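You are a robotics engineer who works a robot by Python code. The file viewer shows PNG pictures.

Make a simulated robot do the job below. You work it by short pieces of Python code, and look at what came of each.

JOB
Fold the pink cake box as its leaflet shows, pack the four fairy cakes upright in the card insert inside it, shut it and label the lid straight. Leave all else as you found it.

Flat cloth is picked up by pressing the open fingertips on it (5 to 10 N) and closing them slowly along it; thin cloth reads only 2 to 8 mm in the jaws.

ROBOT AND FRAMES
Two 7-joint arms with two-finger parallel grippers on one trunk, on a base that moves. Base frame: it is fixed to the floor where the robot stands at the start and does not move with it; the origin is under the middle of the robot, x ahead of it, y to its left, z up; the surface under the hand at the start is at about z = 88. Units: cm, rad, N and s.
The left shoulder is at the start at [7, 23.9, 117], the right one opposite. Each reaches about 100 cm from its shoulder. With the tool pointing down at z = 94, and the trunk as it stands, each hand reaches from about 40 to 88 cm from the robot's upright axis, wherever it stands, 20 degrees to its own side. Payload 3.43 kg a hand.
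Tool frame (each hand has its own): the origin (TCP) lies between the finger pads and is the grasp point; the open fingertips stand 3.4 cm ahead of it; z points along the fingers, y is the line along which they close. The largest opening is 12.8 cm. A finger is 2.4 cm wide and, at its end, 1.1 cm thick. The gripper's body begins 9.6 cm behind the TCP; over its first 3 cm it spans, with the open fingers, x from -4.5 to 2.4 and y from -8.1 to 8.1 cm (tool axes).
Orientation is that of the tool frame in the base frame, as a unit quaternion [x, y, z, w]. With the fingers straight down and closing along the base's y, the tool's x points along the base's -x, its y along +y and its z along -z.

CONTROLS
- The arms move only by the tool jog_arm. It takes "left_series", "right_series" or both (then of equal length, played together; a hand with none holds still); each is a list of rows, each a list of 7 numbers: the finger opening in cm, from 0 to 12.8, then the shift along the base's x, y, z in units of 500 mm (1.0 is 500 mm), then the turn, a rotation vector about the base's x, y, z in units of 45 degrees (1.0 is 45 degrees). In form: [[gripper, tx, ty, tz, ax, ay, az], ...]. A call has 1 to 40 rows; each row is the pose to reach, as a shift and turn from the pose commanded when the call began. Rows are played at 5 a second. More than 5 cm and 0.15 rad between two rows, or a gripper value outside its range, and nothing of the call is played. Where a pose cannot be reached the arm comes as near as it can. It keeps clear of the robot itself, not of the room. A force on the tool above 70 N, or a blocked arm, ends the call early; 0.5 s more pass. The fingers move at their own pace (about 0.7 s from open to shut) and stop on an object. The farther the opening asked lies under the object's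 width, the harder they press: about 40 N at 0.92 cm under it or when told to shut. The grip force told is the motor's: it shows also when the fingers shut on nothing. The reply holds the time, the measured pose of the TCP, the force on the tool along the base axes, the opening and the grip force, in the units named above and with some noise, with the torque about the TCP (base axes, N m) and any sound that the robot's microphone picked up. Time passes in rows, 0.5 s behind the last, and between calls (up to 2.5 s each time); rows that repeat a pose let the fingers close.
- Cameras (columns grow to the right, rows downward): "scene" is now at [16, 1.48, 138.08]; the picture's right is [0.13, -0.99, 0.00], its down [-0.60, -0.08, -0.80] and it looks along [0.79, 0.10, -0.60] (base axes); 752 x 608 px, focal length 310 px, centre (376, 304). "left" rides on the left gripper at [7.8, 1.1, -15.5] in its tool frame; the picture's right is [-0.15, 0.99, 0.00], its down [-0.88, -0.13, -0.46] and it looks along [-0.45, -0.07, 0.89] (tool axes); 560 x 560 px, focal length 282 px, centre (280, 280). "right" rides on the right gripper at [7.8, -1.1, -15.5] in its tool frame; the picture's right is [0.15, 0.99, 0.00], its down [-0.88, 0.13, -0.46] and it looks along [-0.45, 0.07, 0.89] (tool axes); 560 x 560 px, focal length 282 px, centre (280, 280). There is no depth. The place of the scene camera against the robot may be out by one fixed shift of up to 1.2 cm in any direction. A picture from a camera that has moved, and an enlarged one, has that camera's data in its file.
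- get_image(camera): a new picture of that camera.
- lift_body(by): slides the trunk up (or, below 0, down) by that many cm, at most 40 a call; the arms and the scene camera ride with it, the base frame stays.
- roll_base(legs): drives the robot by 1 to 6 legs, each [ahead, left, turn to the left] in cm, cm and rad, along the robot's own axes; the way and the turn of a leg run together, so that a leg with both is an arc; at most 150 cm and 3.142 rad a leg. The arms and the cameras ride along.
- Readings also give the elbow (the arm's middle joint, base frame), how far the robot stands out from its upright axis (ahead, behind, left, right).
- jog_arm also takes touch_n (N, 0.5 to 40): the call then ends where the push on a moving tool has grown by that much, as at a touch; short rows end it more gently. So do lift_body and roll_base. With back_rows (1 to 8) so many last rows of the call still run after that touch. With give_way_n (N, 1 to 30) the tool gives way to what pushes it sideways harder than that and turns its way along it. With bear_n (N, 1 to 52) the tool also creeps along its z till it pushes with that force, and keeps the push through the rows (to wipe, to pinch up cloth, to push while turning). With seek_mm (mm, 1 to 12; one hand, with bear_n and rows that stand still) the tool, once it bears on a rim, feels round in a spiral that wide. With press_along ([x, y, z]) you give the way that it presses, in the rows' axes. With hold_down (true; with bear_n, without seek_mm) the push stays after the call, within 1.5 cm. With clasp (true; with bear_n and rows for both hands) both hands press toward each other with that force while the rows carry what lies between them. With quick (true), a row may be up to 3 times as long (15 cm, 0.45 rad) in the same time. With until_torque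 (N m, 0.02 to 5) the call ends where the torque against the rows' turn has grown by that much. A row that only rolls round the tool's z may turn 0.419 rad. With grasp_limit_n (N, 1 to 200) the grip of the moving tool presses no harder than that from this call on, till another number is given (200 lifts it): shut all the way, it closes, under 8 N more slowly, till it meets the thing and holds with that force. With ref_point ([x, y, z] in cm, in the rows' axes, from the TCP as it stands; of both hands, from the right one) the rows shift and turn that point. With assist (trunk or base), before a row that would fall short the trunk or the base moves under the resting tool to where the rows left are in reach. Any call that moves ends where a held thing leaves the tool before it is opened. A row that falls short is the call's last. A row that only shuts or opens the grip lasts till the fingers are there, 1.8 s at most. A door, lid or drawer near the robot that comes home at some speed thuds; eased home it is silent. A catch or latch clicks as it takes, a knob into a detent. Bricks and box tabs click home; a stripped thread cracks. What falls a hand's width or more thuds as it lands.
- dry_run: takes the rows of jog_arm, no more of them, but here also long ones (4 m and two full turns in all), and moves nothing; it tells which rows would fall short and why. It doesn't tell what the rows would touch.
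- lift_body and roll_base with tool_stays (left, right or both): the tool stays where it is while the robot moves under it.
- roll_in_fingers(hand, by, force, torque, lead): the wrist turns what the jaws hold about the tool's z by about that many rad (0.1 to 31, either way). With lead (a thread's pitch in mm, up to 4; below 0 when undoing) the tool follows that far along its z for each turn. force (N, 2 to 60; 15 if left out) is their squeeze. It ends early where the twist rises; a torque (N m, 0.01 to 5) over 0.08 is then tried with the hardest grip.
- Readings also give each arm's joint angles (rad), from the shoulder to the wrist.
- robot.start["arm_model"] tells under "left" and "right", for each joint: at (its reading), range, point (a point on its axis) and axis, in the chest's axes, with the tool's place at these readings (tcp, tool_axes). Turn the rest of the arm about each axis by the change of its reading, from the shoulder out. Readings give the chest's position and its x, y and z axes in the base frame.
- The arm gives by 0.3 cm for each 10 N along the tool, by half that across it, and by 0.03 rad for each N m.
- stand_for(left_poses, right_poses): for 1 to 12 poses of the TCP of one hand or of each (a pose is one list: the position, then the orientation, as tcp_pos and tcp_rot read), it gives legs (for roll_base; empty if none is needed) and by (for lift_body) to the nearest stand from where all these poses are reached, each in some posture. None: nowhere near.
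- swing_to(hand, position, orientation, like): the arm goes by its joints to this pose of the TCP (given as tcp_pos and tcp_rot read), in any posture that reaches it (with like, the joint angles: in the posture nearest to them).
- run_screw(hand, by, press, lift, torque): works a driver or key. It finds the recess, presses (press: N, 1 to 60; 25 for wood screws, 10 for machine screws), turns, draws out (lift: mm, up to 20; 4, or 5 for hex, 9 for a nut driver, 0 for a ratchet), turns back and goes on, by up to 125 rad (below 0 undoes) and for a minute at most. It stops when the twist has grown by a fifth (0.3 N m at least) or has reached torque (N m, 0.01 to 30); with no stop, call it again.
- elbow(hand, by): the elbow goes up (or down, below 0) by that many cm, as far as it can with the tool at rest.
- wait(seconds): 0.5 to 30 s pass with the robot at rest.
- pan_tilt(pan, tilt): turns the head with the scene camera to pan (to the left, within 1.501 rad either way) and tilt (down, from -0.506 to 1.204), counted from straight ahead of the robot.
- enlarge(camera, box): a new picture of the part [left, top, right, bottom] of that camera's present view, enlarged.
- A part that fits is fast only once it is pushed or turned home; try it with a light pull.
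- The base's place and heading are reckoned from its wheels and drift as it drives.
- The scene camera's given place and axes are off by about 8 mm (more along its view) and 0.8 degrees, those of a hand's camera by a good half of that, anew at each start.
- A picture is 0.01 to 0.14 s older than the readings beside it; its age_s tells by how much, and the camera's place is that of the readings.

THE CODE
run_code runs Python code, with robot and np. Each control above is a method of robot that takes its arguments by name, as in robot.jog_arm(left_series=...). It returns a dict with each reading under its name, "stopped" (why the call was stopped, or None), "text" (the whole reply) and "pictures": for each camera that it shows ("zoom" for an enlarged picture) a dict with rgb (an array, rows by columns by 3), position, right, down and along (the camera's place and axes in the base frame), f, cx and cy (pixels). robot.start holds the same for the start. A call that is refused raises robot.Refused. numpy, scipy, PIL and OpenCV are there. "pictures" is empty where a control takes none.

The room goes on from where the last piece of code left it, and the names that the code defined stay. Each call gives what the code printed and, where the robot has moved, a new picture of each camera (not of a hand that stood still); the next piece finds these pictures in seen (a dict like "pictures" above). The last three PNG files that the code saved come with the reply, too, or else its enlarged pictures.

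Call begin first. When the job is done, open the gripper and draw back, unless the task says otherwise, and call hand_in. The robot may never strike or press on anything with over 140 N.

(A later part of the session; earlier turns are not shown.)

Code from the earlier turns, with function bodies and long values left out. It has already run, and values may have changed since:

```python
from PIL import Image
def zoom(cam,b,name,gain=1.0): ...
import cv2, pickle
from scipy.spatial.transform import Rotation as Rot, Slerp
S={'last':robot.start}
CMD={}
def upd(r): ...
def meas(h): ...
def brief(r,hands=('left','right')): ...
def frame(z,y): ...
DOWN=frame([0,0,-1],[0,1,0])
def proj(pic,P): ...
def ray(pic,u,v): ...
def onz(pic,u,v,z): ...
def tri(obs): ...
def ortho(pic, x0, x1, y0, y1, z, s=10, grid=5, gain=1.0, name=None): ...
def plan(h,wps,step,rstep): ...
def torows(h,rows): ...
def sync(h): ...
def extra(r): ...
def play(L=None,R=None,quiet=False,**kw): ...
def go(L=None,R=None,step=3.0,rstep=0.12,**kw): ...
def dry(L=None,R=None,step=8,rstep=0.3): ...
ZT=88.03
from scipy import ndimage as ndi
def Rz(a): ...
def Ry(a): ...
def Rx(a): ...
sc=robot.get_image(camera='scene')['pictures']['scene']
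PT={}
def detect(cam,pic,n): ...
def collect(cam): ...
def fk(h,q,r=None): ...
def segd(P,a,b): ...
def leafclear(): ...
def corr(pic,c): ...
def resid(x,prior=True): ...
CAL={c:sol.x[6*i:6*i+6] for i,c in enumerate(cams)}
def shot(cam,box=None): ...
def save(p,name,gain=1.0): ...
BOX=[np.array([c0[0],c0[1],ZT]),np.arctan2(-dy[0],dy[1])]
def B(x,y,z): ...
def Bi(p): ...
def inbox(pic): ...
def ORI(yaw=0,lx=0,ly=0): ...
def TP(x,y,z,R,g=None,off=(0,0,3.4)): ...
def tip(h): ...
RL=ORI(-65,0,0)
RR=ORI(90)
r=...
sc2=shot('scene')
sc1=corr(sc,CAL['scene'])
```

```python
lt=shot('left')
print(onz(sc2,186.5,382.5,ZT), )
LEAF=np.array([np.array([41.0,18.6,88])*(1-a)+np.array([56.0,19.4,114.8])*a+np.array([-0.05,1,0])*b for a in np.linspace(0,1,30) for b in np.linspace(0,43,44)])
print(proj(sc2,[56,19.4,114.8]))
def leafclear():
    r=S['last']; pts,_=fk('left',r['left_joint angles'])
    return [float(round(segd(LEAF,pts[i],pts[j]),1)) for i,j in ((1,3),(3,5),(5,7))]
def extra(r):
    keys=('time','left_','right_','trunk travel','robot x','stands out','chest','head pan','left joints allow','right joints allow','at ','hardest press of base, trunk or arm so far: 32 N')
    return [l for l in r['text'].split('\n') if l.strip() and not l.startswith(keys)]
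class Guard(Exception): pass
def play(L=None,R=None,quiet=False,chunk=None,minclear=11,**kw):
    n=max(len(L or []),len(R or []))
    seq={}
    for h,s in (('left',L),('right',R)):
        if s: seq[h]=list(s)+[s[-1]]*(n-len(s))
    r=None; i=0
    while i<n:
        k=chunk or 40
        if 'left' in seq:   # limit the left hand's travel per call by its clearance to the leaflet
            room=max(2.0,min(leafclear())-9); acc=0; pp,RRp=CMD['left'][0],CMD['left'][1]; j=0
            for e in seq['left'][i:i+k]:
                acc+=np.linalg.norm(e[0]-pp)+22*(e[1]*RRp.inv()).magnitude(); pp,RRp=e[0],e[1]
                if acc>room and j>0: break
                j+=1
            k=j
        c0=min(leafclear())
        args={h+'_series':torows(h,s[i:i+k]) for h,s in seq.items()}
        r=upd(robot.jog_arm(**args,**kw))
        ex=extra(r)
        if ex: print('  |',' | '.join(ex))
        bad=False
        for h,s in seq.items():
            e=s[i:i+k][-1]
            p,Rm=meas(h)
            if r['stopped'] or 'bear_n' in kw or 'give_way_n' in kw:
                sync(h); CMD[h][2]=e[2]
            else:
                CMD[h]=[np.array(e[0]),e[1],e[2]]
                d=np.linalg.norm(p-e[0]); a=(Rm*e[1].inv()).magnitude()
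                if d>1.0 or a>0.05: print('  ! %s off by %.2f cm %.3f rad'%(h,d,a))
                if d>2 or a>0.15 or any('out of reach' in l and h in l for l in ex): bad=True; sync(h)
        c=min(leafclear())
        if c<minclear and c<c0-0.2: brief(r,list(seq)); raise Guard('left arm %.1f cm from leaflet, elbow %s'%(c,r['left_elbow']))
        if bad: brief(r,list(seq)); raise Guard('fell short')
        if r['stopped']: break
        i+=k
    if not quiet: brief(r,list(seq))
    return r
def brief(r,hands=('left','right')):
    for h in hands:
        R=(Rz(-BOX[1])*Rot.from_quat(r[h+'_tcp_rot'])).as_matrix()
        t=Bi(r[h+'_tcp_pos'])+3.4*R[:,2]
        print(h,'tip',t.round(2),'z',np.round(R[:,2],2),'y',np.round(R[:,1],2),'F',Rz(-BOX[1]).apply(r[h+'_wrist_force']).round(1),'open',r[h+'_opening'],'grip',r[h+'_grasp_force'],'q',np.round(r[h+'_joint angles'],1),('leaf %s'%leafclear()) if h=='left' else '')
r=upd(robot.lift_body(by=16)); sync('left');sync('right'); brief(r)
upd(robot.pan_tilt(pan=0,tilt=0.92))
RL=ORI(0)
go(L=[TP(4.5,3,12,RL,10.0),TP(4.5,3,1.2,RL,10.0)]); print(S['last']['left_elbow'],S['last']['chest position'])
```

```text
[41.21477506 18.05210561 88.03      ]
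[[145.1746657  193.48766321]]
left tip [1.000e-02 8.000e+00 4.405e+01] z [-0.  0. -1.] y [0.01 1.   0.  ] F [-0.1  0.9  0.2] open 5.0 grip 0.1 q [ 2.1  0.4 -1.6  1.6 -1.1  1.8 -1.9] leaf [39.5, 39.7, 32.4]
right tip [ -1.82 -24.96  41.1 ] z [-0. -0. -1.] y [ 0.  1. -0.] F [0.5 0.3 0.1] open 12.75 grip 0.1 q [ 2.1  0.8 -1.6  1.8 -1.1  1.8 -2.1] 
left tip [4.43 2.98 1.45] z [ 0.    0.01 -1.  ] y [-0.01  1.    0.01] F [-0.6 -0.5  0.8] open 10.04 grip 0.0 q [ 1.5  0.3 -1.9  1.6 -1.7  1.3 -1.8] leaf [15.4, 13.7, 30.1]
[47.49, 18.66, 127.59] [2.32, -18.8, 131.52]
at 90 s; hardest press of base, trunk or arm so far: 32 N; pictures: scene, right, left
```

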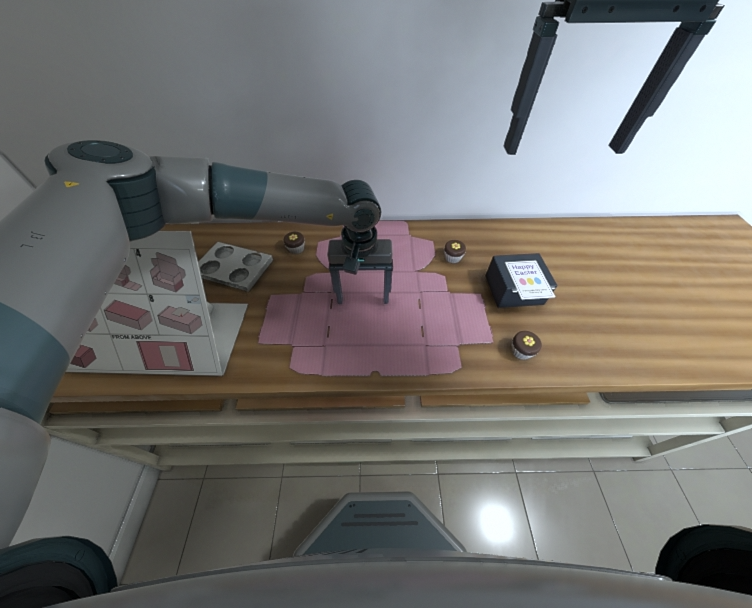

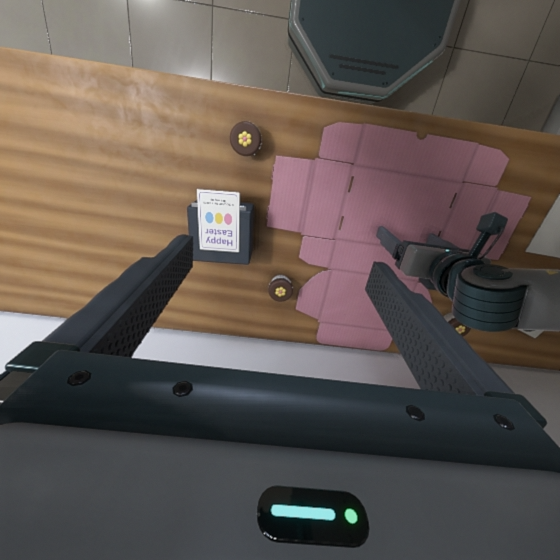

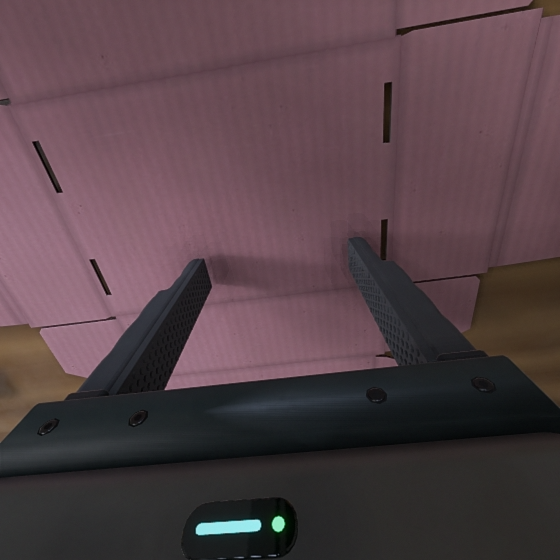

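```python
r=upd(robot.elbow(hand='left',by=7)); print(r['left_elbow'],leafclear(),extra(r))
def press(h,F=18,reach=2.5):
    k='L' if h=='left' else 'R'
    r=go(**{k:(CMD[h][0]+[0,0,-reach],)},step=0.2,touch_n=3,quiet=True)
    if not r['stopped']: print('no touch'); return r
    return go(**{k:[(CMD[h][0]+[0,0,-F*0.042],)]*3},step=0.3)
press('left',20)
RR=ORI(0,2)
go(R=[TP(-16.8,-6,14,RR,0),TP(-16.8,-6,1.0,RR,0)])
r=go(R=TP(-16.8,-6,-0.8,RR,0),step=0.2,touch_n=2)
```

```text
[48.03, 15.78, 133.89] [21.0, 18.4, 30.0] []
  | stopped in row 8 (left hand): the force on the tool changed by as much as was asked; the commanded pose now lies on the row's line, as far along as the tool got
left tip [4.33 3.   0.24] z [ 0. -0. -1.] y [-0.01  1.   -0.  ] F [-2.8  1.6 18. ] open 10.03 grip 0.1 q [ 1.6  0.2 -2.1  1.5 -1.5  1.  -1.9] leaf [20.2, 17.8, 30.0]
right tip [-17.    -6.     1.07] z [-0.03  0.   -1.  ] y [0. 1. 0.] F [-0.6  0.5 -0.4] open 0.02 grip 30.0 q [ 1.5  0.4 -2.   2.2 -1.9  1.3 -1.2] 
  | stopped in row 8 (right hand): the force on the tool changed by as much as was asked; the commanded pose now lies on the row's line, as far along as the tool got
right tip [-16.79  -6.02   0.  ] z [-0.03  0.   -1.  ] y [0. 1. 0.] F [-1.5 -0.5  2.5] open 0.02 grip 30.0 q [ 1.5  0.4 -2.   2.2 -1.9  1.3 -1.2]
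at 102 s; hardest press of base, trunk or arm so far: 32 N; pictures: scene, right, left
```

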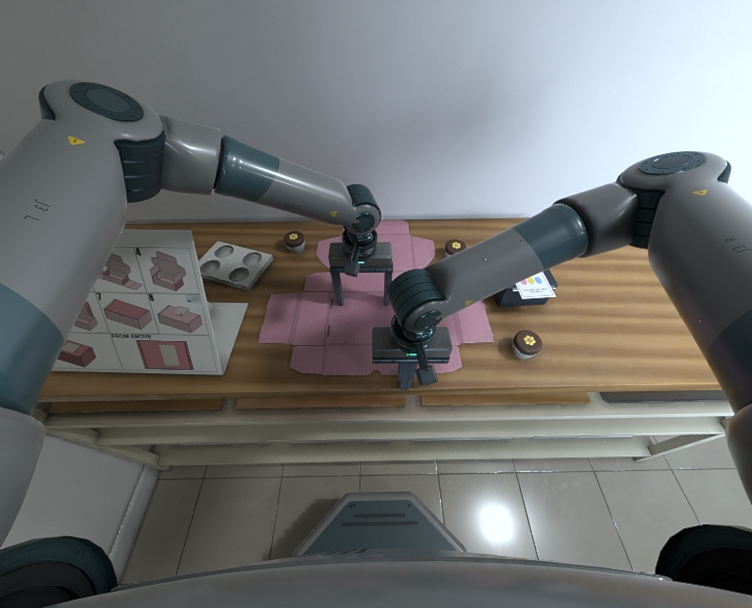

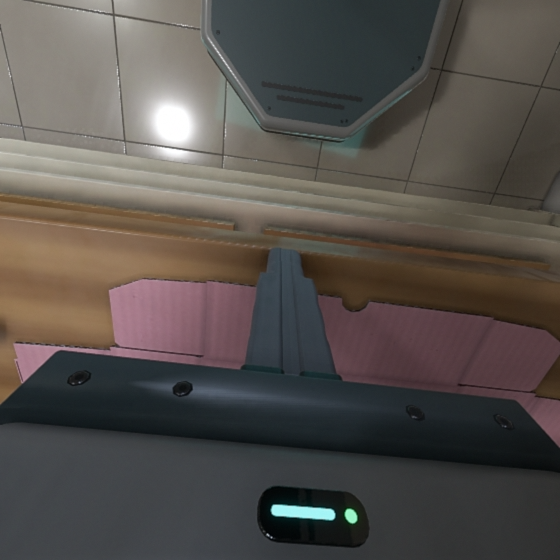

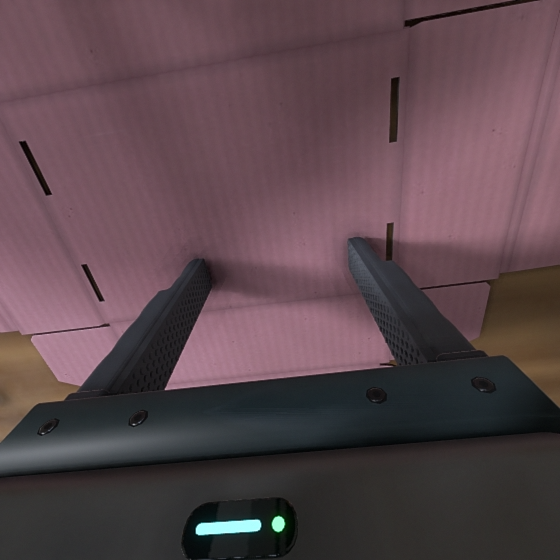

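```python
def rel(h,d,n=3,R=None,g=None,**kw):
    k='L' if h=='left' else 'R'
    p=CMD[h][0]+Rz(BOX[1]).apply(d)
    kw.setdefault('quiet',True)
    return go(**{k:[(p,R,g)]*n},**kw)
def FB(h,r=None): return Rz(-BOX[1]).apply((r or S['last'])[h+'_wrist_force']).round(1)
for i in range(12):
    r=rel('right',[0.12,0,0]); f=FB('right'); print(tip('right'),f)
    if f[0]<-6: break
for i in range(4):
    r=rel('right',[0.02+0.03*i,0,0.4]); print(tip('right'),FB('right'),FB('left'))
zoom('right',[100,200,460,360],'a.png',1.4);
```

```text
[-1.682e+01 -5.850e+00  1.000e-02] [-1.9 -2.7  2.2]
[-16.74  -5.95   0.07] [-2.1 -0.   0.3]
[-1.658e+01 -5.950e+00  1.000e-02] [-1.7  1.   1.8]
[-16.53  -5.92  -0.02] [-1.5  1.5  2.2]
[-16.31  -5.96  -0.02] [-2.1 -0.9  2.6]
[-16.14  -6.01  -0.04] [-2.8 -2.   4. ]
[-1.614e+01 -6.010e+00  1.000e-02] [-3.1  0.4  2.4]
[-15.83  -6.09   0.02] [-3.  -0.5  0.2]
[-15.8   -5.97   0.05] [-2.4 -0.7  1.6]
[-15.6   -6.03   0.1 ] [-2.3 -0.8  1. ]
[-15.56  -5.97   0.12] [-3.7 -0.6  2.6]
[-15.49  -5.89   0.06] [-3.9 -1.5  3.5]
[-15.45  -5.8    0.36] [-0.2 -0.6 -0.5] [-0.2  0.7  3.3]
[-15.46  -6.07   0.81] [0.4 0.1 0.4] [-0.4 -0.3  2.4]
[-15.3   -5.96   1.03] [0.2 0.2 0.1] [1.7 0.5 3.5]
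[-15.29  -6.05   1.68] [-0.8 -0.1  0.8] [ 1.1 -0.8  3.2]
at 114 s; hardest press of base, trunk or arm so far: 32 N; pictures: scene, right, a.png
```

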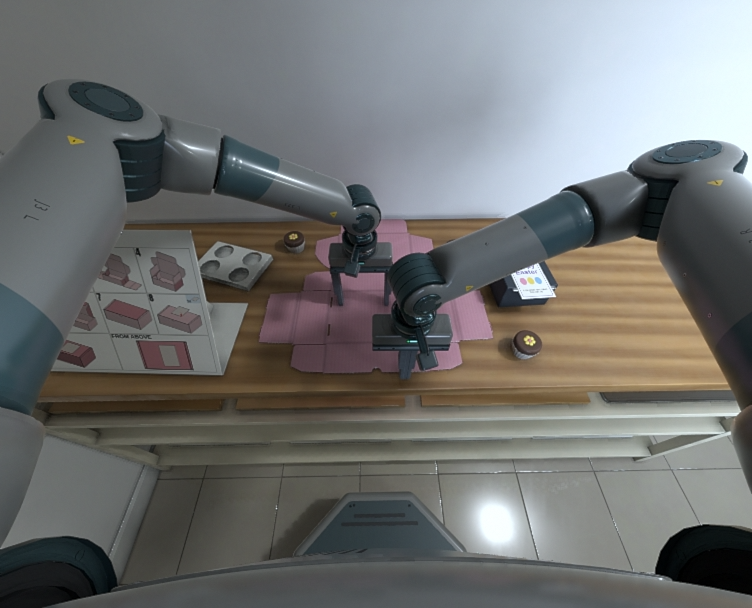

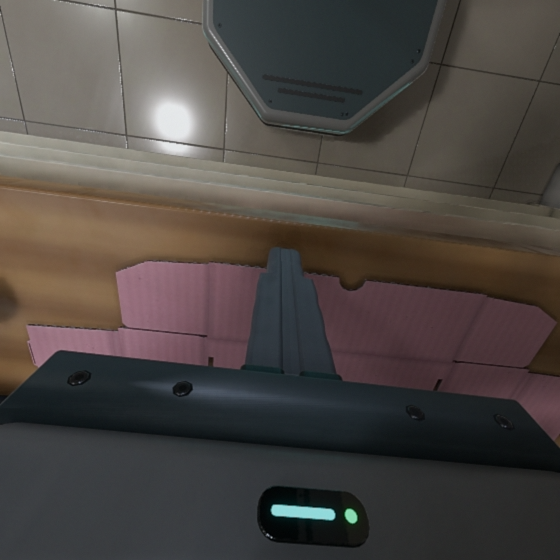

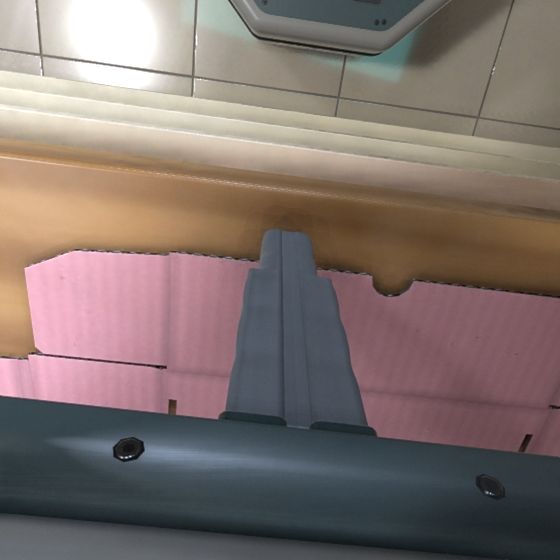

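```python
HX,HY=7.65,11.7
ANG=dict(F=0,K=0,eFL=0,eFR=0,eKL=0,eKR=0,sL=0,sR=0,pL=0,pR=0,iL=0,iR=0,lid=0,tuck=0,wL=0,wR=0)
def hinge(p,axis,deg):
    R=Rot.from_rotvec(np.array(axis,float)*np.radians(deg)); p=np.array([p[0],p[1],0.12])
    return lambda P:R.apply(P-p)+p
def model(A=None):
    a=dict(ANG); a.update(A or {})
    def pl(pts): return np.array([[x,y,0.2] for x,y in pts])
    out={}
    out['base']=pl([(-HX,-HY),(-HX,HY),(HX,HY),(HX,-HY)])
    for sx in (-1,1):
        for sy in (-1,1): out['slot%d%d'%(sx,sy)]=pl([(sx*2.5,sy*10.72),(sx*5.6,sy*10.72),(sx*5.6,sy*11.16),(sx*2.5,sy*11.16)])
    hF=hinge((-HX,0),(0,1,0),a['F']); hK=hinge((HX,0),(0,-1,0),a['K'])
    out['F']=hF(pl([(-HX,-11.3),(-14.9,-11.3),(-14.9,-1),(-14.2,-.75),(-13.9,0),(-14.2,.75),(-14.9,1),(-14.9,11.3),(-HX,11.3)]))
    out['K']=hK(pl([(HX,-11.3),(14.75,-11.3),(14.75,11.3),(HX,11.3)]))
    hl=hinge((14.75,0),(0,-1,0),a['lid']); ht=hinge((29.55,0),(0,-1,0),a['tuck'])
    out['lid']=hK(hl(pl([(14.75,-10.45),(29.55,-10.45),(29.55,10.45),(14.75,10.45)])))
    out['tuck']=hK(hl(ht(pl([(29.55,-10),(34.3,-10),(35.6,-9.4),(36.2,-8.1),(36.2,8.1),(35.6,9.4),(34.3,10),(29.55,10)]))))
    for s,n in ((1,'L'),(-1,'R')):
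        ax=(s,0,0)
        out['eF'+n]=hF(hinge((0,s*11.25),ax,a['eF'+n])(pl([(-7.9,s*11.25),(-7.9,s*18.2),(-8.2,s*18.5),(-13.1,s*18.5),(-14.35,s*16),(-14.7,s*11.25)])))
        out['eK'+n]=hK(hinge((0,s*11.25),ax,a['eK'+n])(pl([(7.85,s*11.25),(7.85,s*18.2),(8.15,s*18.5),(13.05,s*18.5),(14.3,s*16),(14.6,s*11.25)])))
        h1=hinge((0,s*HY),ax,a['s'+n]);h2=hinge((0,s*18.9),ax,a['p'+n]);h3=hinge((0,s*19.7),ax,a['i'+n])
        out['s'+n]=h1(pl([(-7.7,s*HY),(-7.7,s*18.9),(7.7,s*18.9),(7.7,s*HY)]))
        out['i'+n]=h1(h2(h3(pl([(-7.3,s*19.7),(-7.05,s*26.65),(-5.4,s*26.65),(-5.3,s*26.9),(-2.8,s*26.9),(-2.7,s*26.65),(2.7,s*26.65),(2.8,s*26.9),(5.3,s*26.9),(5.4,s*26.65),(7.05,s*26.65),(7.3,s*19.7)]))))
        out['w'+n]=hK(hl(hinge((0,s*10.4),ax,a['w'+n])(pl([(15,s*10.4),(15.5,s*12.1),(16.8,s*13.7),(18.7,s*15.2),(21.3,s*16.8),(26.7,s*16.8),(28.9,s*10.4)]))))
    return out
def overlay(pic,A=None,name='a.png',gain=1.3,only=None):
    im=np.clip(pic['rgb']*float(gain),0,255).astype(np.uint8).copy(); q=inbox(pic)
    for k,P in model(A).items():
        if only and not k.startswith(tuple(only)): continue
        if np.min((P-q['position'])@q['along'])<1: continue
        cv2.polylines(im,[((proj(q,P)-.5)*8).astype(np.int32)],True,(0,255,0),1,cv2.LINE_AA,3)
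    Image.fromarray(im).save(name)
SL=dict(sFL=(-4.05,10.94),sBL=(4.05,10.94),sFR=(-4.05,-10.94),sBR=(4.05,-10.94))
def locate(cams=('scene','left','right'),apply=True):
    a=[];b=[]
    for cam in cams:
        pic=shot(cam)
        for n,(x,y) in SL.items():
            PT[n]=B(x,y,0.2); o=detect(cam,pic,n)
            if o and o['ar']>0.95:
                P=Bi(onz(corr(o['pic'],CAL[cam]),o['u'],o['v'],ZT+0.2)); a.append((x,y)); b.append(P[:2]); print(cam,n,(P[:2]-[x,y]).round(2),round(o['ar'],2))
    a=np.array(a);b=np.array(b)
    if len(a)<2: print('too few'); return
    A=a-a.mean(0);Bb=b-b.mean(0); th=np.arctan2((A[:,0]*Bb[:,1]-A[:,1]*Bb[:,0]).sum(),(A*Bb).sum())
    t=b.mean(0)-Rz(th).apply([*a.mean(0),0])[:2]; print('shift',t.round(2),'turn deg',np.degrees(th).round(2))
    if apply: BOX[0]=B(t[0],t[1],0); BOX[1]+=th
locate()
overlay(shot('scene',[250,200,510,400]),name='a.png'); overlay(shot('right'),name='b.png'); overlay(shot('left'),name='c.png')
```

```text
scene sFL [ 0.22 -0.04] 1.34
scene sBL [0.27 0.09] 1.29
left sFL [ 0.28 -0.03] 1.69
left sBL [-0.02 -1.21] 0.97
left sBR [0.66 0.16] 1.23
shift [ 0.36 -0.21] turn deg 0.69
at 114 s; hardest press of base, trunk or arm so far: 32 N; pictures: a.png, b.png, c.png
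```

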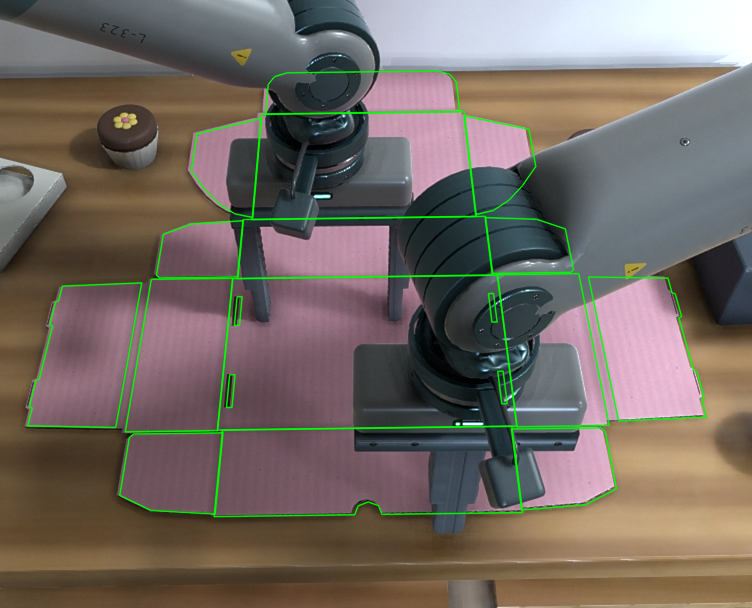

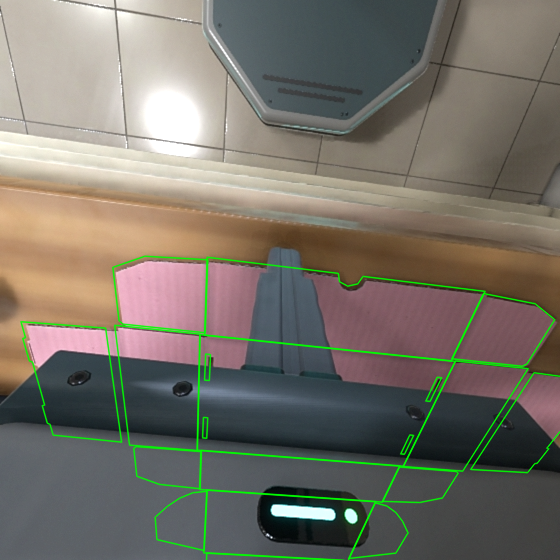

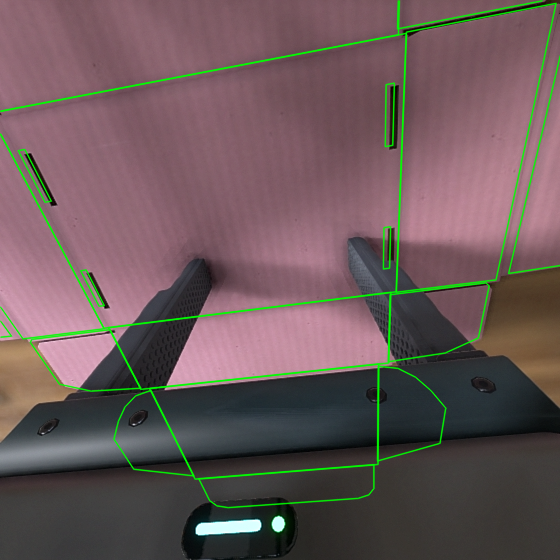

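```python
def locate(cams=('scene','left','right'),apply=True,verbose=False):
    a=[];b=[]
    for cam in cams:
        pic=shot(cam)
        for n,(x,y) in SL.items():
            PT[n]=B(x,y,0.2); o=detect(cam,pic,n)
            if o and o['ar']>0.95:
                P=Bi(onz(corr(o['pic'],CAL[cam]),o['u'],o['v'],ZT+0.2)); a.append((x,y)); b.append(P[:2])
                if verbose: print(cam,n,(P[:2]-[x,y]).round(2),round(o['ar'],2))
    a=np.array(a);b=np.array(b)
    while True:
        if len(a)<2: print('too few'); return
        A=a-a.mean(0);Bb=b-b.mean(0); th=np.arctan2((A[:,0]*Bb[:,1]-A[:,1]*Bb[:,0]).sum(),(A*Bb).sum())
        t=b.mean(0)-Rz(th).apply([*a.mean(0),0])[:2]
        e=np.linalg.norm(Rz(th).apply(np.c_[a,np.zeros(len(a))])[:,:2]+t-b,axis=1)
        if e.max()<0.3 or len(a)<=2: break
        k=np.argmax(e); a=np.delete(a,k,0); b=np.delete(b,k,0)
    print('shift',t.round(2),'turn deg',np.degrees(th).round(2),'n',len(a),'err',e.max().round(2))
    if apply: BOX[0]=B(t[0],t[1],0); BOX[1]+=th
locate()
def hold(h,F=20,n=5):
    sync(h); g=CMD[h][2]
    r=upd(robot.jog_arm(**{h+'_series':[[g,0,0,0,0,0,0]]*n},bear_n=F,hold_down=True)); sync(h); print(extra(r)); brief(r,[h]); return r
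hold('left',22)
RR=ORI(0,2)
go(R=[TP(-16.6,-6,1.5,RR,0),TP(-16.6,-6,0.6,RR,0)])
r=go(R=TP(-16.6,-6,-0.8,RR,0),step=0.2,touch_n=2)
for i in range(9):
    r=rel('right',[0.12,0,0]); f=FB('right'); print(tip('right'),f,FB('left'))
    if f[0]<-8: break
for i in range(4):
    r=rel('right',[0.03+0.03*i,0,0.4]); print(tip('right'),FB('right'),FB('left'))
overlay(shot('right',[100,200,460,360]),name='a.png')
```

```text
shift [0.1  0.26] turn deg 0.37 n 4 err 0.04
[]
left tip [4.06 2.77 0.33] z [ 0. -0. -1.] y [ 0.01  1.   -0.  ] F [-1.3  1.4 22.7] open 10.04 grip 0.0 q [ 1.6  0.2 -2.1  1.5 -1.5  1.  -1.9] leaf [19.9, 17.5, 29.9]
right tip [-16.67  -5.8    0.55] z [-0.03  0.   -1.  ] y [0. 1. 0.] F [-0.8 -0.6  0.5] open 0.02 grip 30.1 q [ 1.5  0.4 -2.   2.2 -1.9  1.3 -1.3] 
  | stopped in row 6 (right hand): the force on the tool changed by as much as was asked; the commanded pose now lies on the row's line, as far along as the tool got
right tip [-16.73  -5.91   0.03] z [-0.03  0.   -1.  ] y [0. 1. 0.] F [-1.1  0.1  1.8] open 0.02 grip 30.1 q [ 1.5  0.4 -2.   2.2 -1.9  1.3 -1.3] 
[-16.67  -5.86   0.02] [-1.7  0.9  1.5] [-2.3  1.6 22.7]
[-16.44  -5.8   -0.02] [-2.  -0.   1.6] [-1.6  1.5 21.1]
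[-16.38  -5.9    0.04] [ 0.3 -0.6  1.2] [-1.2  1.1 22.3]
[-16.17  -5.93   0.1 ] [-0.4  0.  -0.1] [-1.7  0.9 22.8]
[-16.19  -6.07   0.  ] [-1.7 -0.5  0.5] [-2.5  0.9 22.5]
[-16.01  -6.     0.05] [-0.5 -0.2  0.2] [-2.1  1.1 22.1]
[-15.98  -6.     0.08] [-2.6 -0.  -1.4] [-1.1  2.  22.1]
[-15.98  -6.01   0.06] [-5.2 -0.8 -0.5] [-2.   1.8 21. ]
[-15.87  -6.06   0.08] [-7.5  0.   1.5] [-0.3  0.6 21.3]
[-15.88  -5.98   0.39] [-7.8 -0.8 -1.2] [-1.4  1.  21.7]
[-15.79  -6.01   0.73] [-6.9 -1.7 -0.6] [-0.5  1.9 21.7]
[-15.44  -6.01   1.34] [ 0.1 -0.1 -0.4] [-0.5  2.5 21.2]
[-15.17  -5.9    1.61] [-1.  -0.3  0.1] [-0.7  1.5 22.6]
at 128 s; hardest press of base, trunk or arm so far: 32 N; pictures: scene, right, a.png
```

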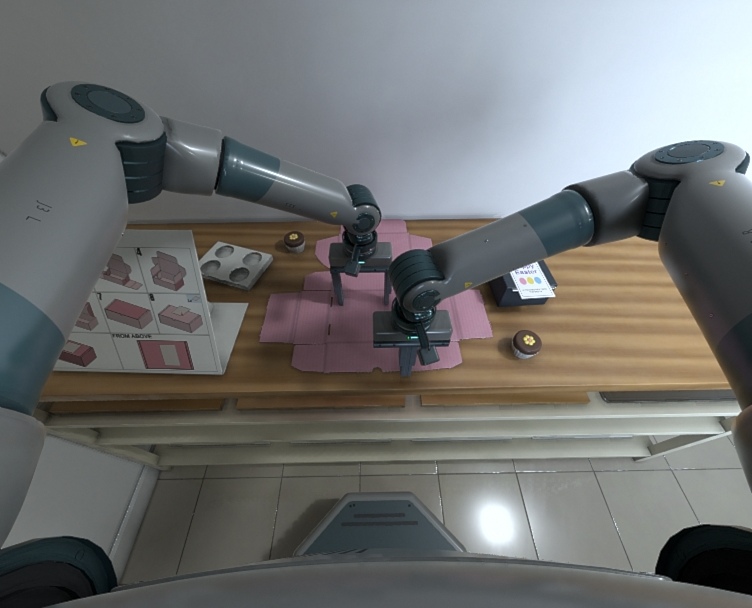

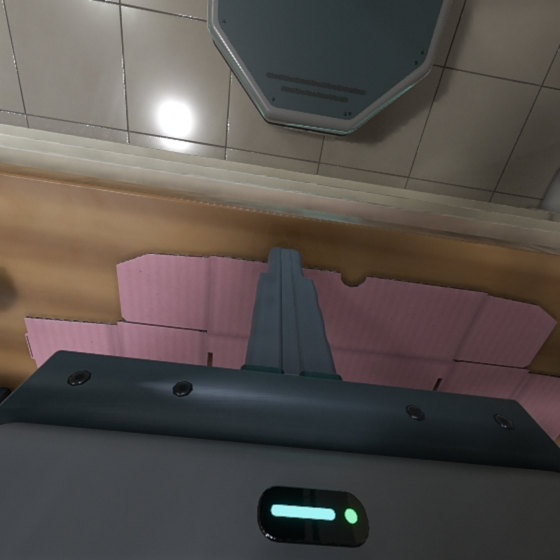

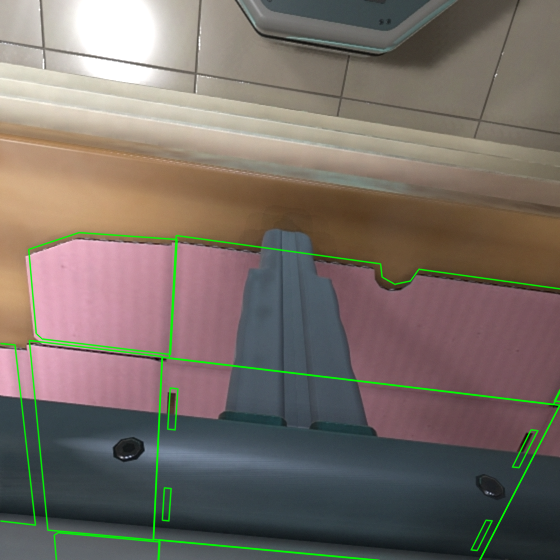

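```python
go(R=[TP(-18,-6,6,ORI(0)),TP(-12,-24,9,ORI(0,0,-20),12.8)])
locate()
overlay(shot('scene',[280,320,470,400]),name='a.png')
save(shot('scene',[280,320,470,400]),'b.png',1.4)
```

```text
right tip [-12.   -23.87   9.08] z [-0.    0.34 -0.94] y [-0.01  0.94  0.34] F [0.8 0.2 0. ] open 12.76 grip 0.1 q [ 1.6  1.1 -1.9  2.2 -1.6  1.  -2.1] 
shift [ 0.07 -0.  ] turn deg 0.21 n 7 err 0.13
at 130 s; hardest press of base, trunk or arm so far: 32 N; pictures: scene, right, a.png, b.png
```

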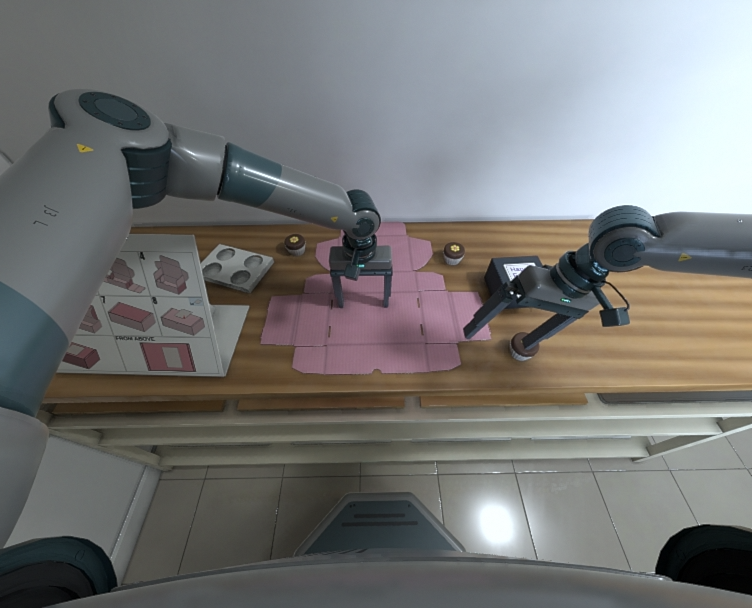

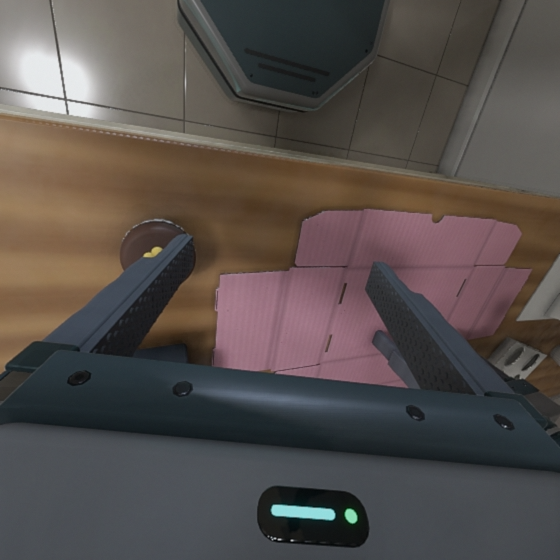

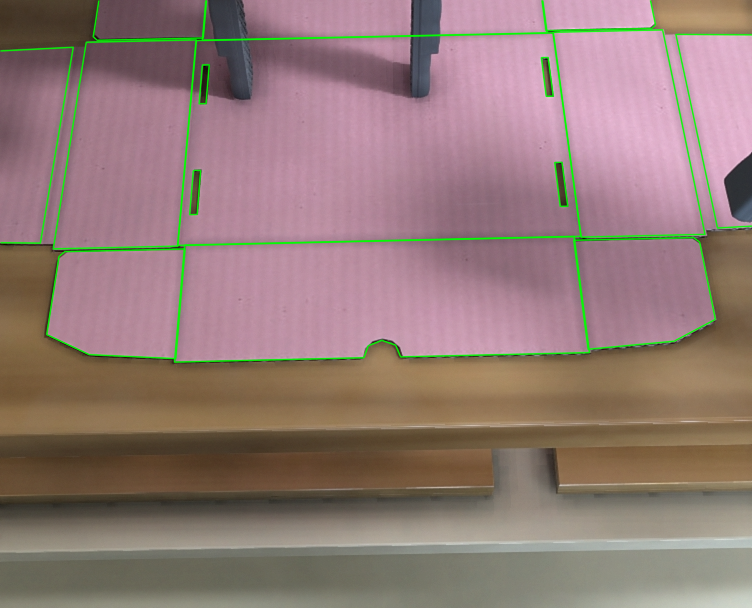

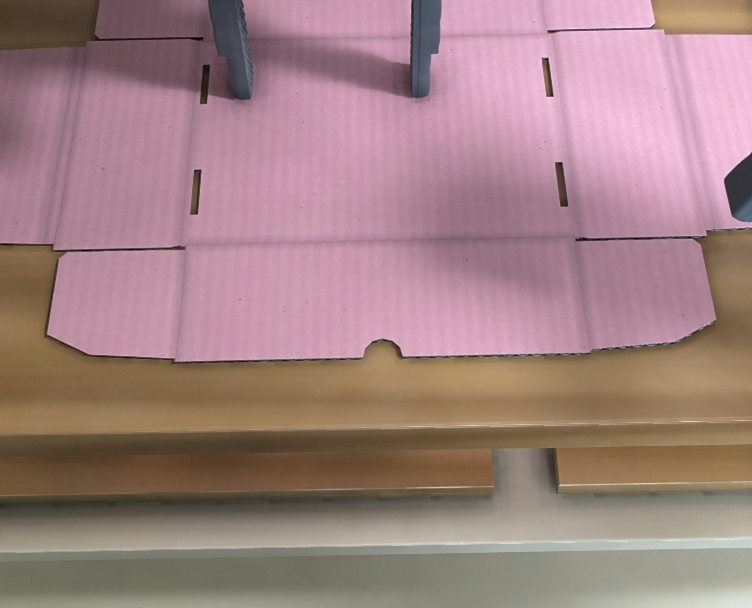

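```python
def PAD(x,y,z,R,g,side):
    """pose with the pad's tip edge of the finger on tool side*y at box (x,y,z)"""
    return (B(x,y,z)-R.apply([0,side*g/2,3.4]),R,g)
RR=ORI(-90,-2)
print((Rz(-BOX[1])*RR).as_matrix().round(2))
go(R=[TP(-12,-18,14,ORI(0),12.8),PAD(-15.8,-9,10,RR,12.8,-1),PAD(-15.8,-9,0.8,RR,12.8,-1)])
r=go(R=PAD(-15.8,-9,-0.8,RR,12.8,-1),step=0.2,touch_n=2)
def padpos(h,side):
    p,R=meas(h); return Bi(p+R.apply([0,side*S['last'][h+'_opening']/2,3.4])).round(2)
for i in range(12):
    r=rel('right',[0.12,0,0]); f=FB('right'); print(padpos('right',-1),f,FB('left'))
    if f[0]<-6: break
```

```text
[[-0.    1.    0.03]
 [ 1.    0.    0.  ]
 [-0.    0.03 -1.  ]]
right tip [-9.47 -9.08  1.15] z [ 0.03  0.   -1.  ] y [1.   0.   0.03] F [-0.2  0.4  0.5] open 12.76 grip 0.1 q [ 1.4  0.5 -1.9  2.1 -1.9  1.3  0.1] 
  | stopped in row 7 (right hand): the force on the tool changed by as much as was asked; the commanded pose now lies on the row's line, as far along as the tool got
right tip [-9.25 -8.97  0.15] z [ 0.03  0.   -1.  ] y [1.   0.   0.03] F [-0.5  0.3  1.7] open 12.76 grip 0.5 q [ 1.4  0.5 -1.9  2.  -1.9  1.3  0.1] 
[-15.6   -8.97   0.05] [0.  0.1 0.3] [ 0.6  1.2 21.3]
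[-15.49  -9.05  -0.03] [ 0.1 -0.2  0.1] [-0.   1.8 21.7]
[-15.32  -9.12   0.03] [ 0.2 -0.9  0.7] [-0.1  1.8 22.7]
[-15.29  -9.14   0.02] [-0.7 -0.   1.2] [-0.5  1.4 21.7]
[-15.16  -9.06   0.06] [-0.4  0.6 -0.5] [-0.4  2.1 22.9]
[-14.97  -9.01  -0.02] [-0.1 -0.3  0.9] [ 0.4  1.4 21.9]
[-14.9   -9.06  -0.02] [ 1.1 -0.1  0. ] [-1.   1.6 22.8]
[-14.76  -9.05   0.07] [-1.  -0.3 -0.3] [-0.4  1.  21.7]
[-14.74  -9.06   0.04] [-0.3  0.6 -0.6] [-0.6  1.2 22.2]
[-1.473e+01 -8.910e+00 -1.000e-02] [-3.6  0.6 -0.4] [ 0.6  1.8 22.1]
[-1.472e+01 -8.910e+00 -1.000e-02] [-5.2  0.5 -0.4] [ 0.3 -0.1 20.7]
[-14.65  -9.12   0.06] [-7.3  0.6 -0.6] [ 0.9  1.7 22.3]
at 146 s; hardest press of base, trunk or arm so far: 32 N; pictures: scene, right
```

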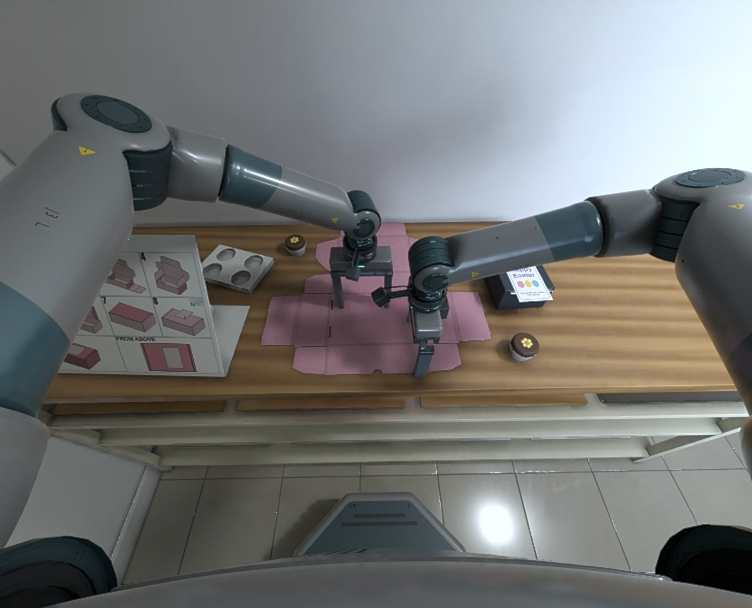

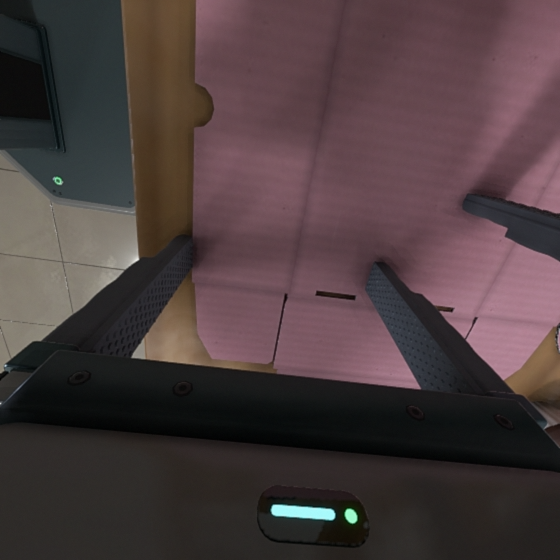

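```python
p0=CMD['right'][0].copy(); Rb=Rz(BOX[1])
wp=[(p0+Rb.apply([7.2*(1-np.cos(a)),0,7.2*np.sin(a)]),) for a in np.radians(np.arange(3,26,3.5))]
r=go(R=wp+[wp[-1]]); print(padpos('right',-1))
overlay(shot('scene',[280,290,480,400]),dict(F=24),name='a.png')
```

```text
right tip [-7.75 -9.13  2.9 ] z [ 0.02 -0.   -1.  ] y [1.   0.01 0.02] F [-8.  -2.2 -2.3] open 12.8 grip 1.5 q [ 1.5  0.5 -1.9  2.  -1.8  1.3  0. ] 
[-14.14  -9.19   2.75]
at 147 s; hardest press of base, trunk or arm so far: 32 N; pictures: scene, right, a.png
```

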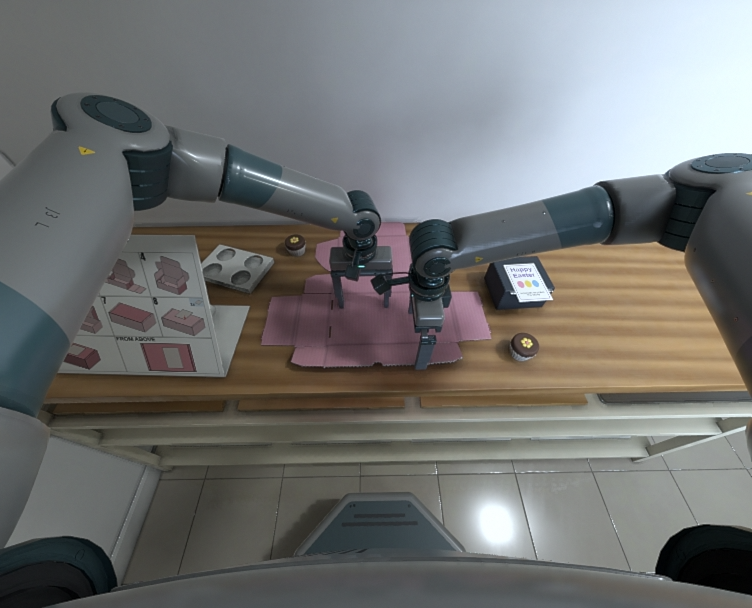

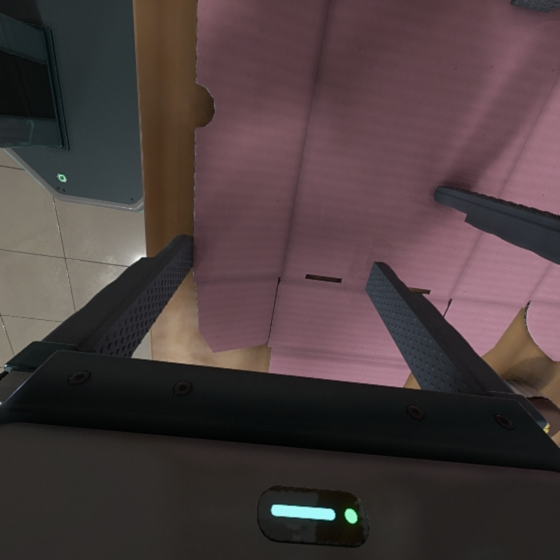

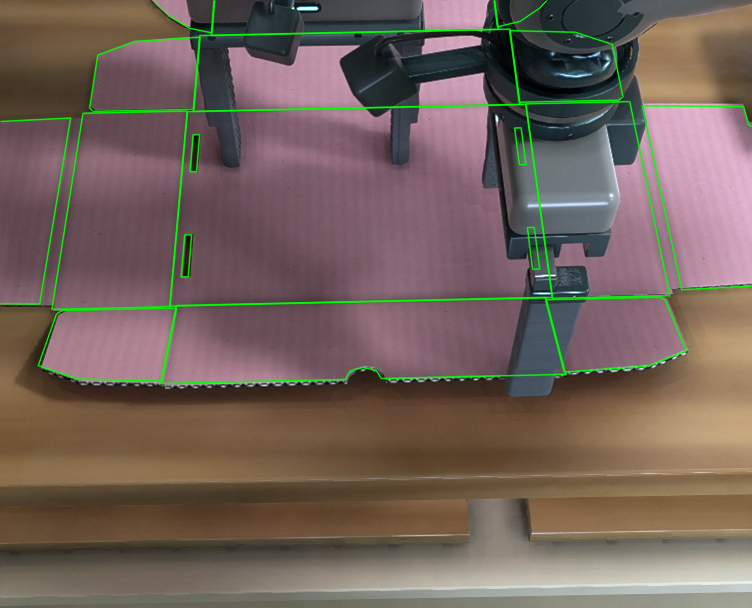

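```python
wp=[(p0+Rb.apply([7.2*(1-np.cos(a)),0,7.2*np.sin(a)]),) for a in np.radians(np.arange(28,56,5))]
r=go(R=wp); print(padpos('right',-1))
R2=ORI(-90,-25)
r=go(R=[PAD(-10.2,-9,5.2,ORI(-90,-10),12.8,-1),PAD(-7.9,-9,4.8,R2,12.8,-1)],step=0.7,rstep=0.06); print(padpos('right',-1))
r=go(R=[PAD(-7.0,-9,4.8,R2,12.8,-1)]*4,step=0.5); print(padpos('right',-1))
overlay(shot('scene',[280,290,480,400]),dict(F=100),name='a.png')
r=go(R=[PAD(-13.5,-9,3.5,R2,12.8,-1)]*3,step=1); print(padpos('right',-1))
overlay(shot('scene',[280,290,480,400]),dict(F=75),name='b.png')
overlay(shot('right'),dict(F=75),name='c.png')
```

```text
right tip [-5.09 -9.12  5.95] z [ 0.03 -0.   -1.  ] y [1.   0.01 0.03] F [-0.1  0.4 -0.6] open 12.79 grip 0.0 q [ 1.5  0.5 -1.8  2.  -1.8  1.3 -0.1] 
[-11.49  -9.15   5.76]
right tip [-2.08 -9.08  7.48] z [ 0.42 -0.   -0.91] y [0.91 0.   0.42] F [-1.1  0.4  0.1] open 12.79 grip 0.0 q [ 1.5  0.5 -1.9  2.2 -2.3  1.4  0.3] 
[-7.88 -9.09  4.77]
right tip [-1.28 -9.01  7.57] z [ 0.42 -0.   -0.91] y [0.91 0.   0.42] F [ 0.7 -0.1 -0.8] open 12.79 grip 0.1 q [ 1.5  0.5 -1.9  2.2 -2.3  1.4  0.2] 
[-7.08 -9.02  4.86]
right tip [-7.8  -9.11  6.25] z [ 0.42 -0.   -0.91] y [0.91 0.   0.42] F [-0.7 -0.3 -0.5] open 12.79 grip 0.0 q [ 1.5  0.5 -1.9  2.3 -2.3  1.5  0.4] 
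[-13.59  -9.13   3.54]
at 155 s; hardest press of base, trunk or arm so far: 32 N; pictures: scene, right, a.png, b.png, c.png
```

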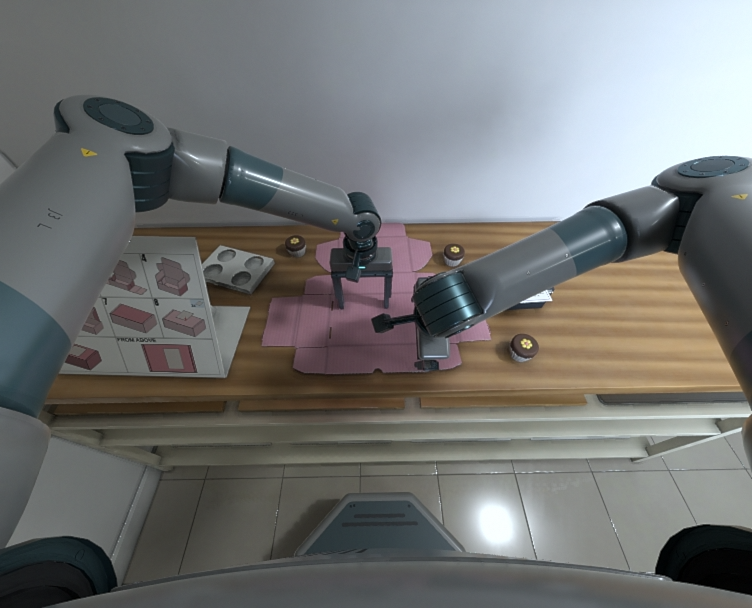

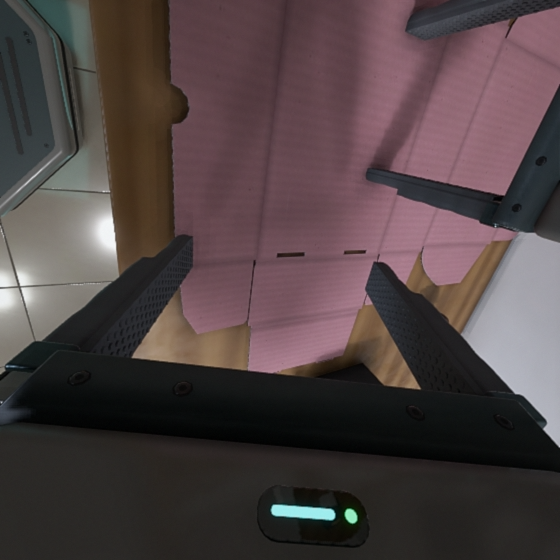

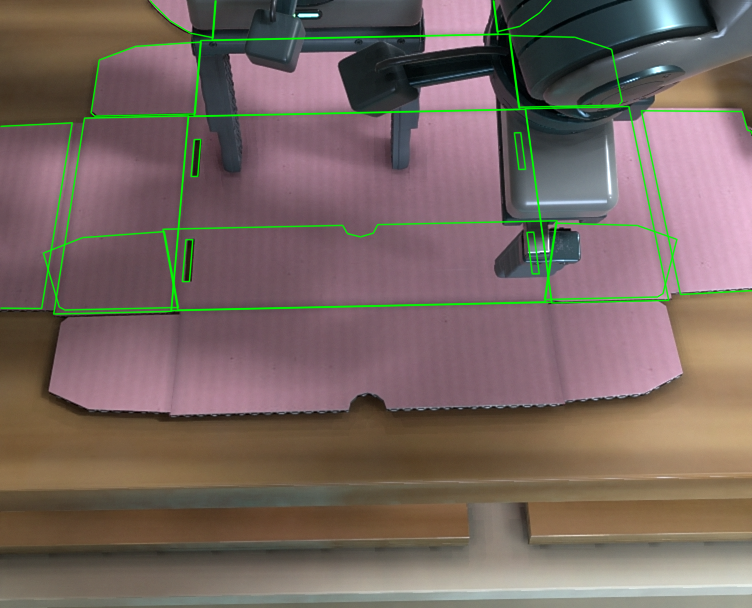

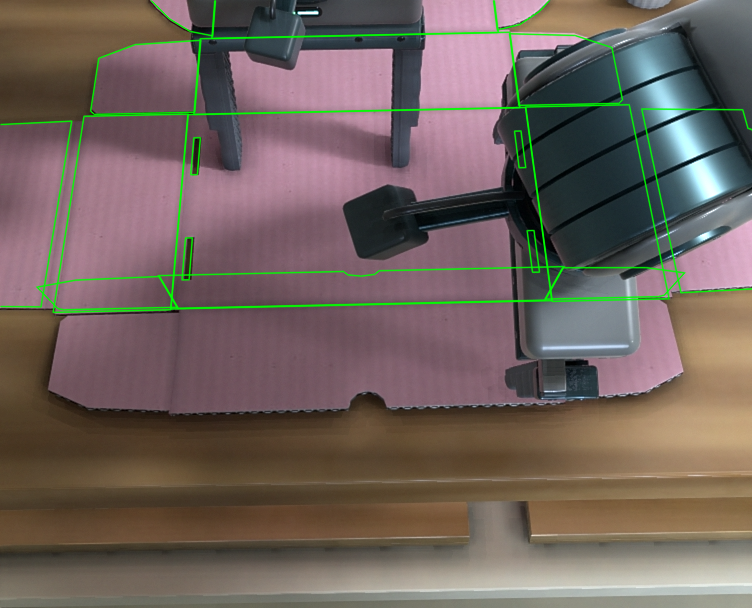

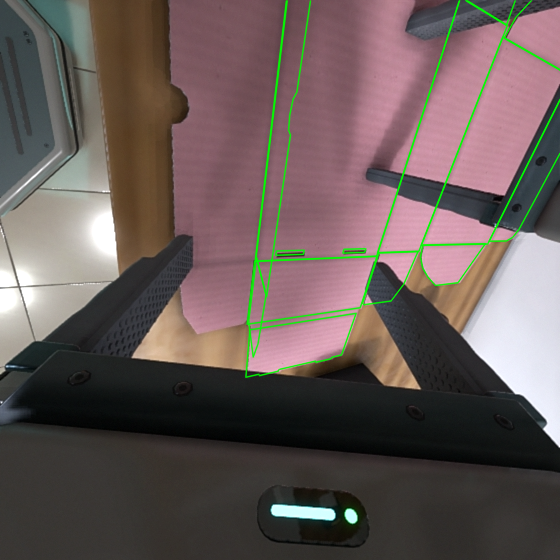

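```python
def escore(pics,A,panels):
    M=model(A); tot=0
    for q,G in pics:
        for k in panels:
            P=M[k]; 
            for a,b in zip(P[:-1],P[1:]):
                n=max(2,int(np.linalg.norm(b-a)*4)); X=a+(b-a)*((np.arange(n)+.5)/n)[:,None]
                uv=proj(q,X)-.5; d=uv[-1]-uv[0]; d/=np.linalg.norm(d)+1e-9; nn=np.array([-d[1],d[0]])
                gx=ndi.map_coordinates(G[0],[uv[:,1],uv[:,0]],order=1); gy=ndi.map_coordinates(G[1],[uv[:,1],uv[:,0]],order=1)
                tot+=np.minimum(np.abs(gx*nn[0]+gy*nn[1]),0.06).sum()
    return tot
def prep(pic,s=2.0):
    a=np.log(pic['rgb'].astype(np.float32)[...,2]+8)
    return inbox(pic),(ndi.gaussian_filter(a,s,order=(0,1)),ndi.gaussian_filter(a,s,order=(1,0)))
def fit(pics,key,panels,lo,hi,set_=True,pre=None):
    pp=pre or [prep(p) for p in pics]; xs=np.arange(lo,hi+.1,1.0); sc_=np.array([escore(pp,{key:x},panels) for x in xs])
    pk=[i for i in range(len(xs)) if sc_[i]>=sc_[max(0,i-3):i+4].max()]; pk=sorted(pk,key=lambda i:-sc_[i])[:3]
    print(key,[(float(xs[i]),round(float(sc_[i]),2)) for i in pk])
    if set_: ANG[key]=float(xs[pk[0]])
    return xs[pk[0]]
fit([shot('scene',[280,290,480,400]),shot('right')],'F',['F','eFL','eFR'],0,40)
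go(R=[PAD(-16,-9,5,ORI(-90,-8),12.8,-1),PAD(-16,-9,0.3,ORI(-90,-8),12.8,-1)],step=2)
R1=ORI(-90,-12)
r=go(R=[PAD(-14.6,-9,0.3,R1,12.8,-1),PAD(-14.4,-9,0.9,R1,12.8,-1),PAD(-14.05,-9,1.8,R1,12.8,-1),PAD(-13.4,-9,2.6,ORI(-90,-18),12.8,-1)],step=0.4,rstep=0.05)
fit([shot('scene',[280,290,480,400]),shot('right')],'F',['F','eFL','eFR'],0,70)
overlay(shot('scene',[280,290,480,400]),name='a.png')
```

```text
F [(7.0, 19.86), (37.0, 6.36)]
right tip [-9.85 -9.06  1.31] z [ 0.15 -0.   -0.99] y [0.99 0.   0.15] F [ 0.1  0.4 -0.5] open 12.79 grip 0.0 q [ 1.4  0.5 -1.9  2.2 -2.1  1.3  0.2] 
right tip [-7.35 -9.    4.72] z [ 0.31  0.   -0.95] y [0.95 0.   0.31] F [-0.2 -0.1  0.4] open 12.79 grip 0.0 q [ 1.5  0.5 -1.9  2.2 -2.2  1.4  0.3] 
F [(7.0, 20.56), (59.0, 13.63), (28.0, 8.95)]
at 159 s; hardest press of base, trunk or arm so far: 32 N; pictures: scene, right, a.png
```

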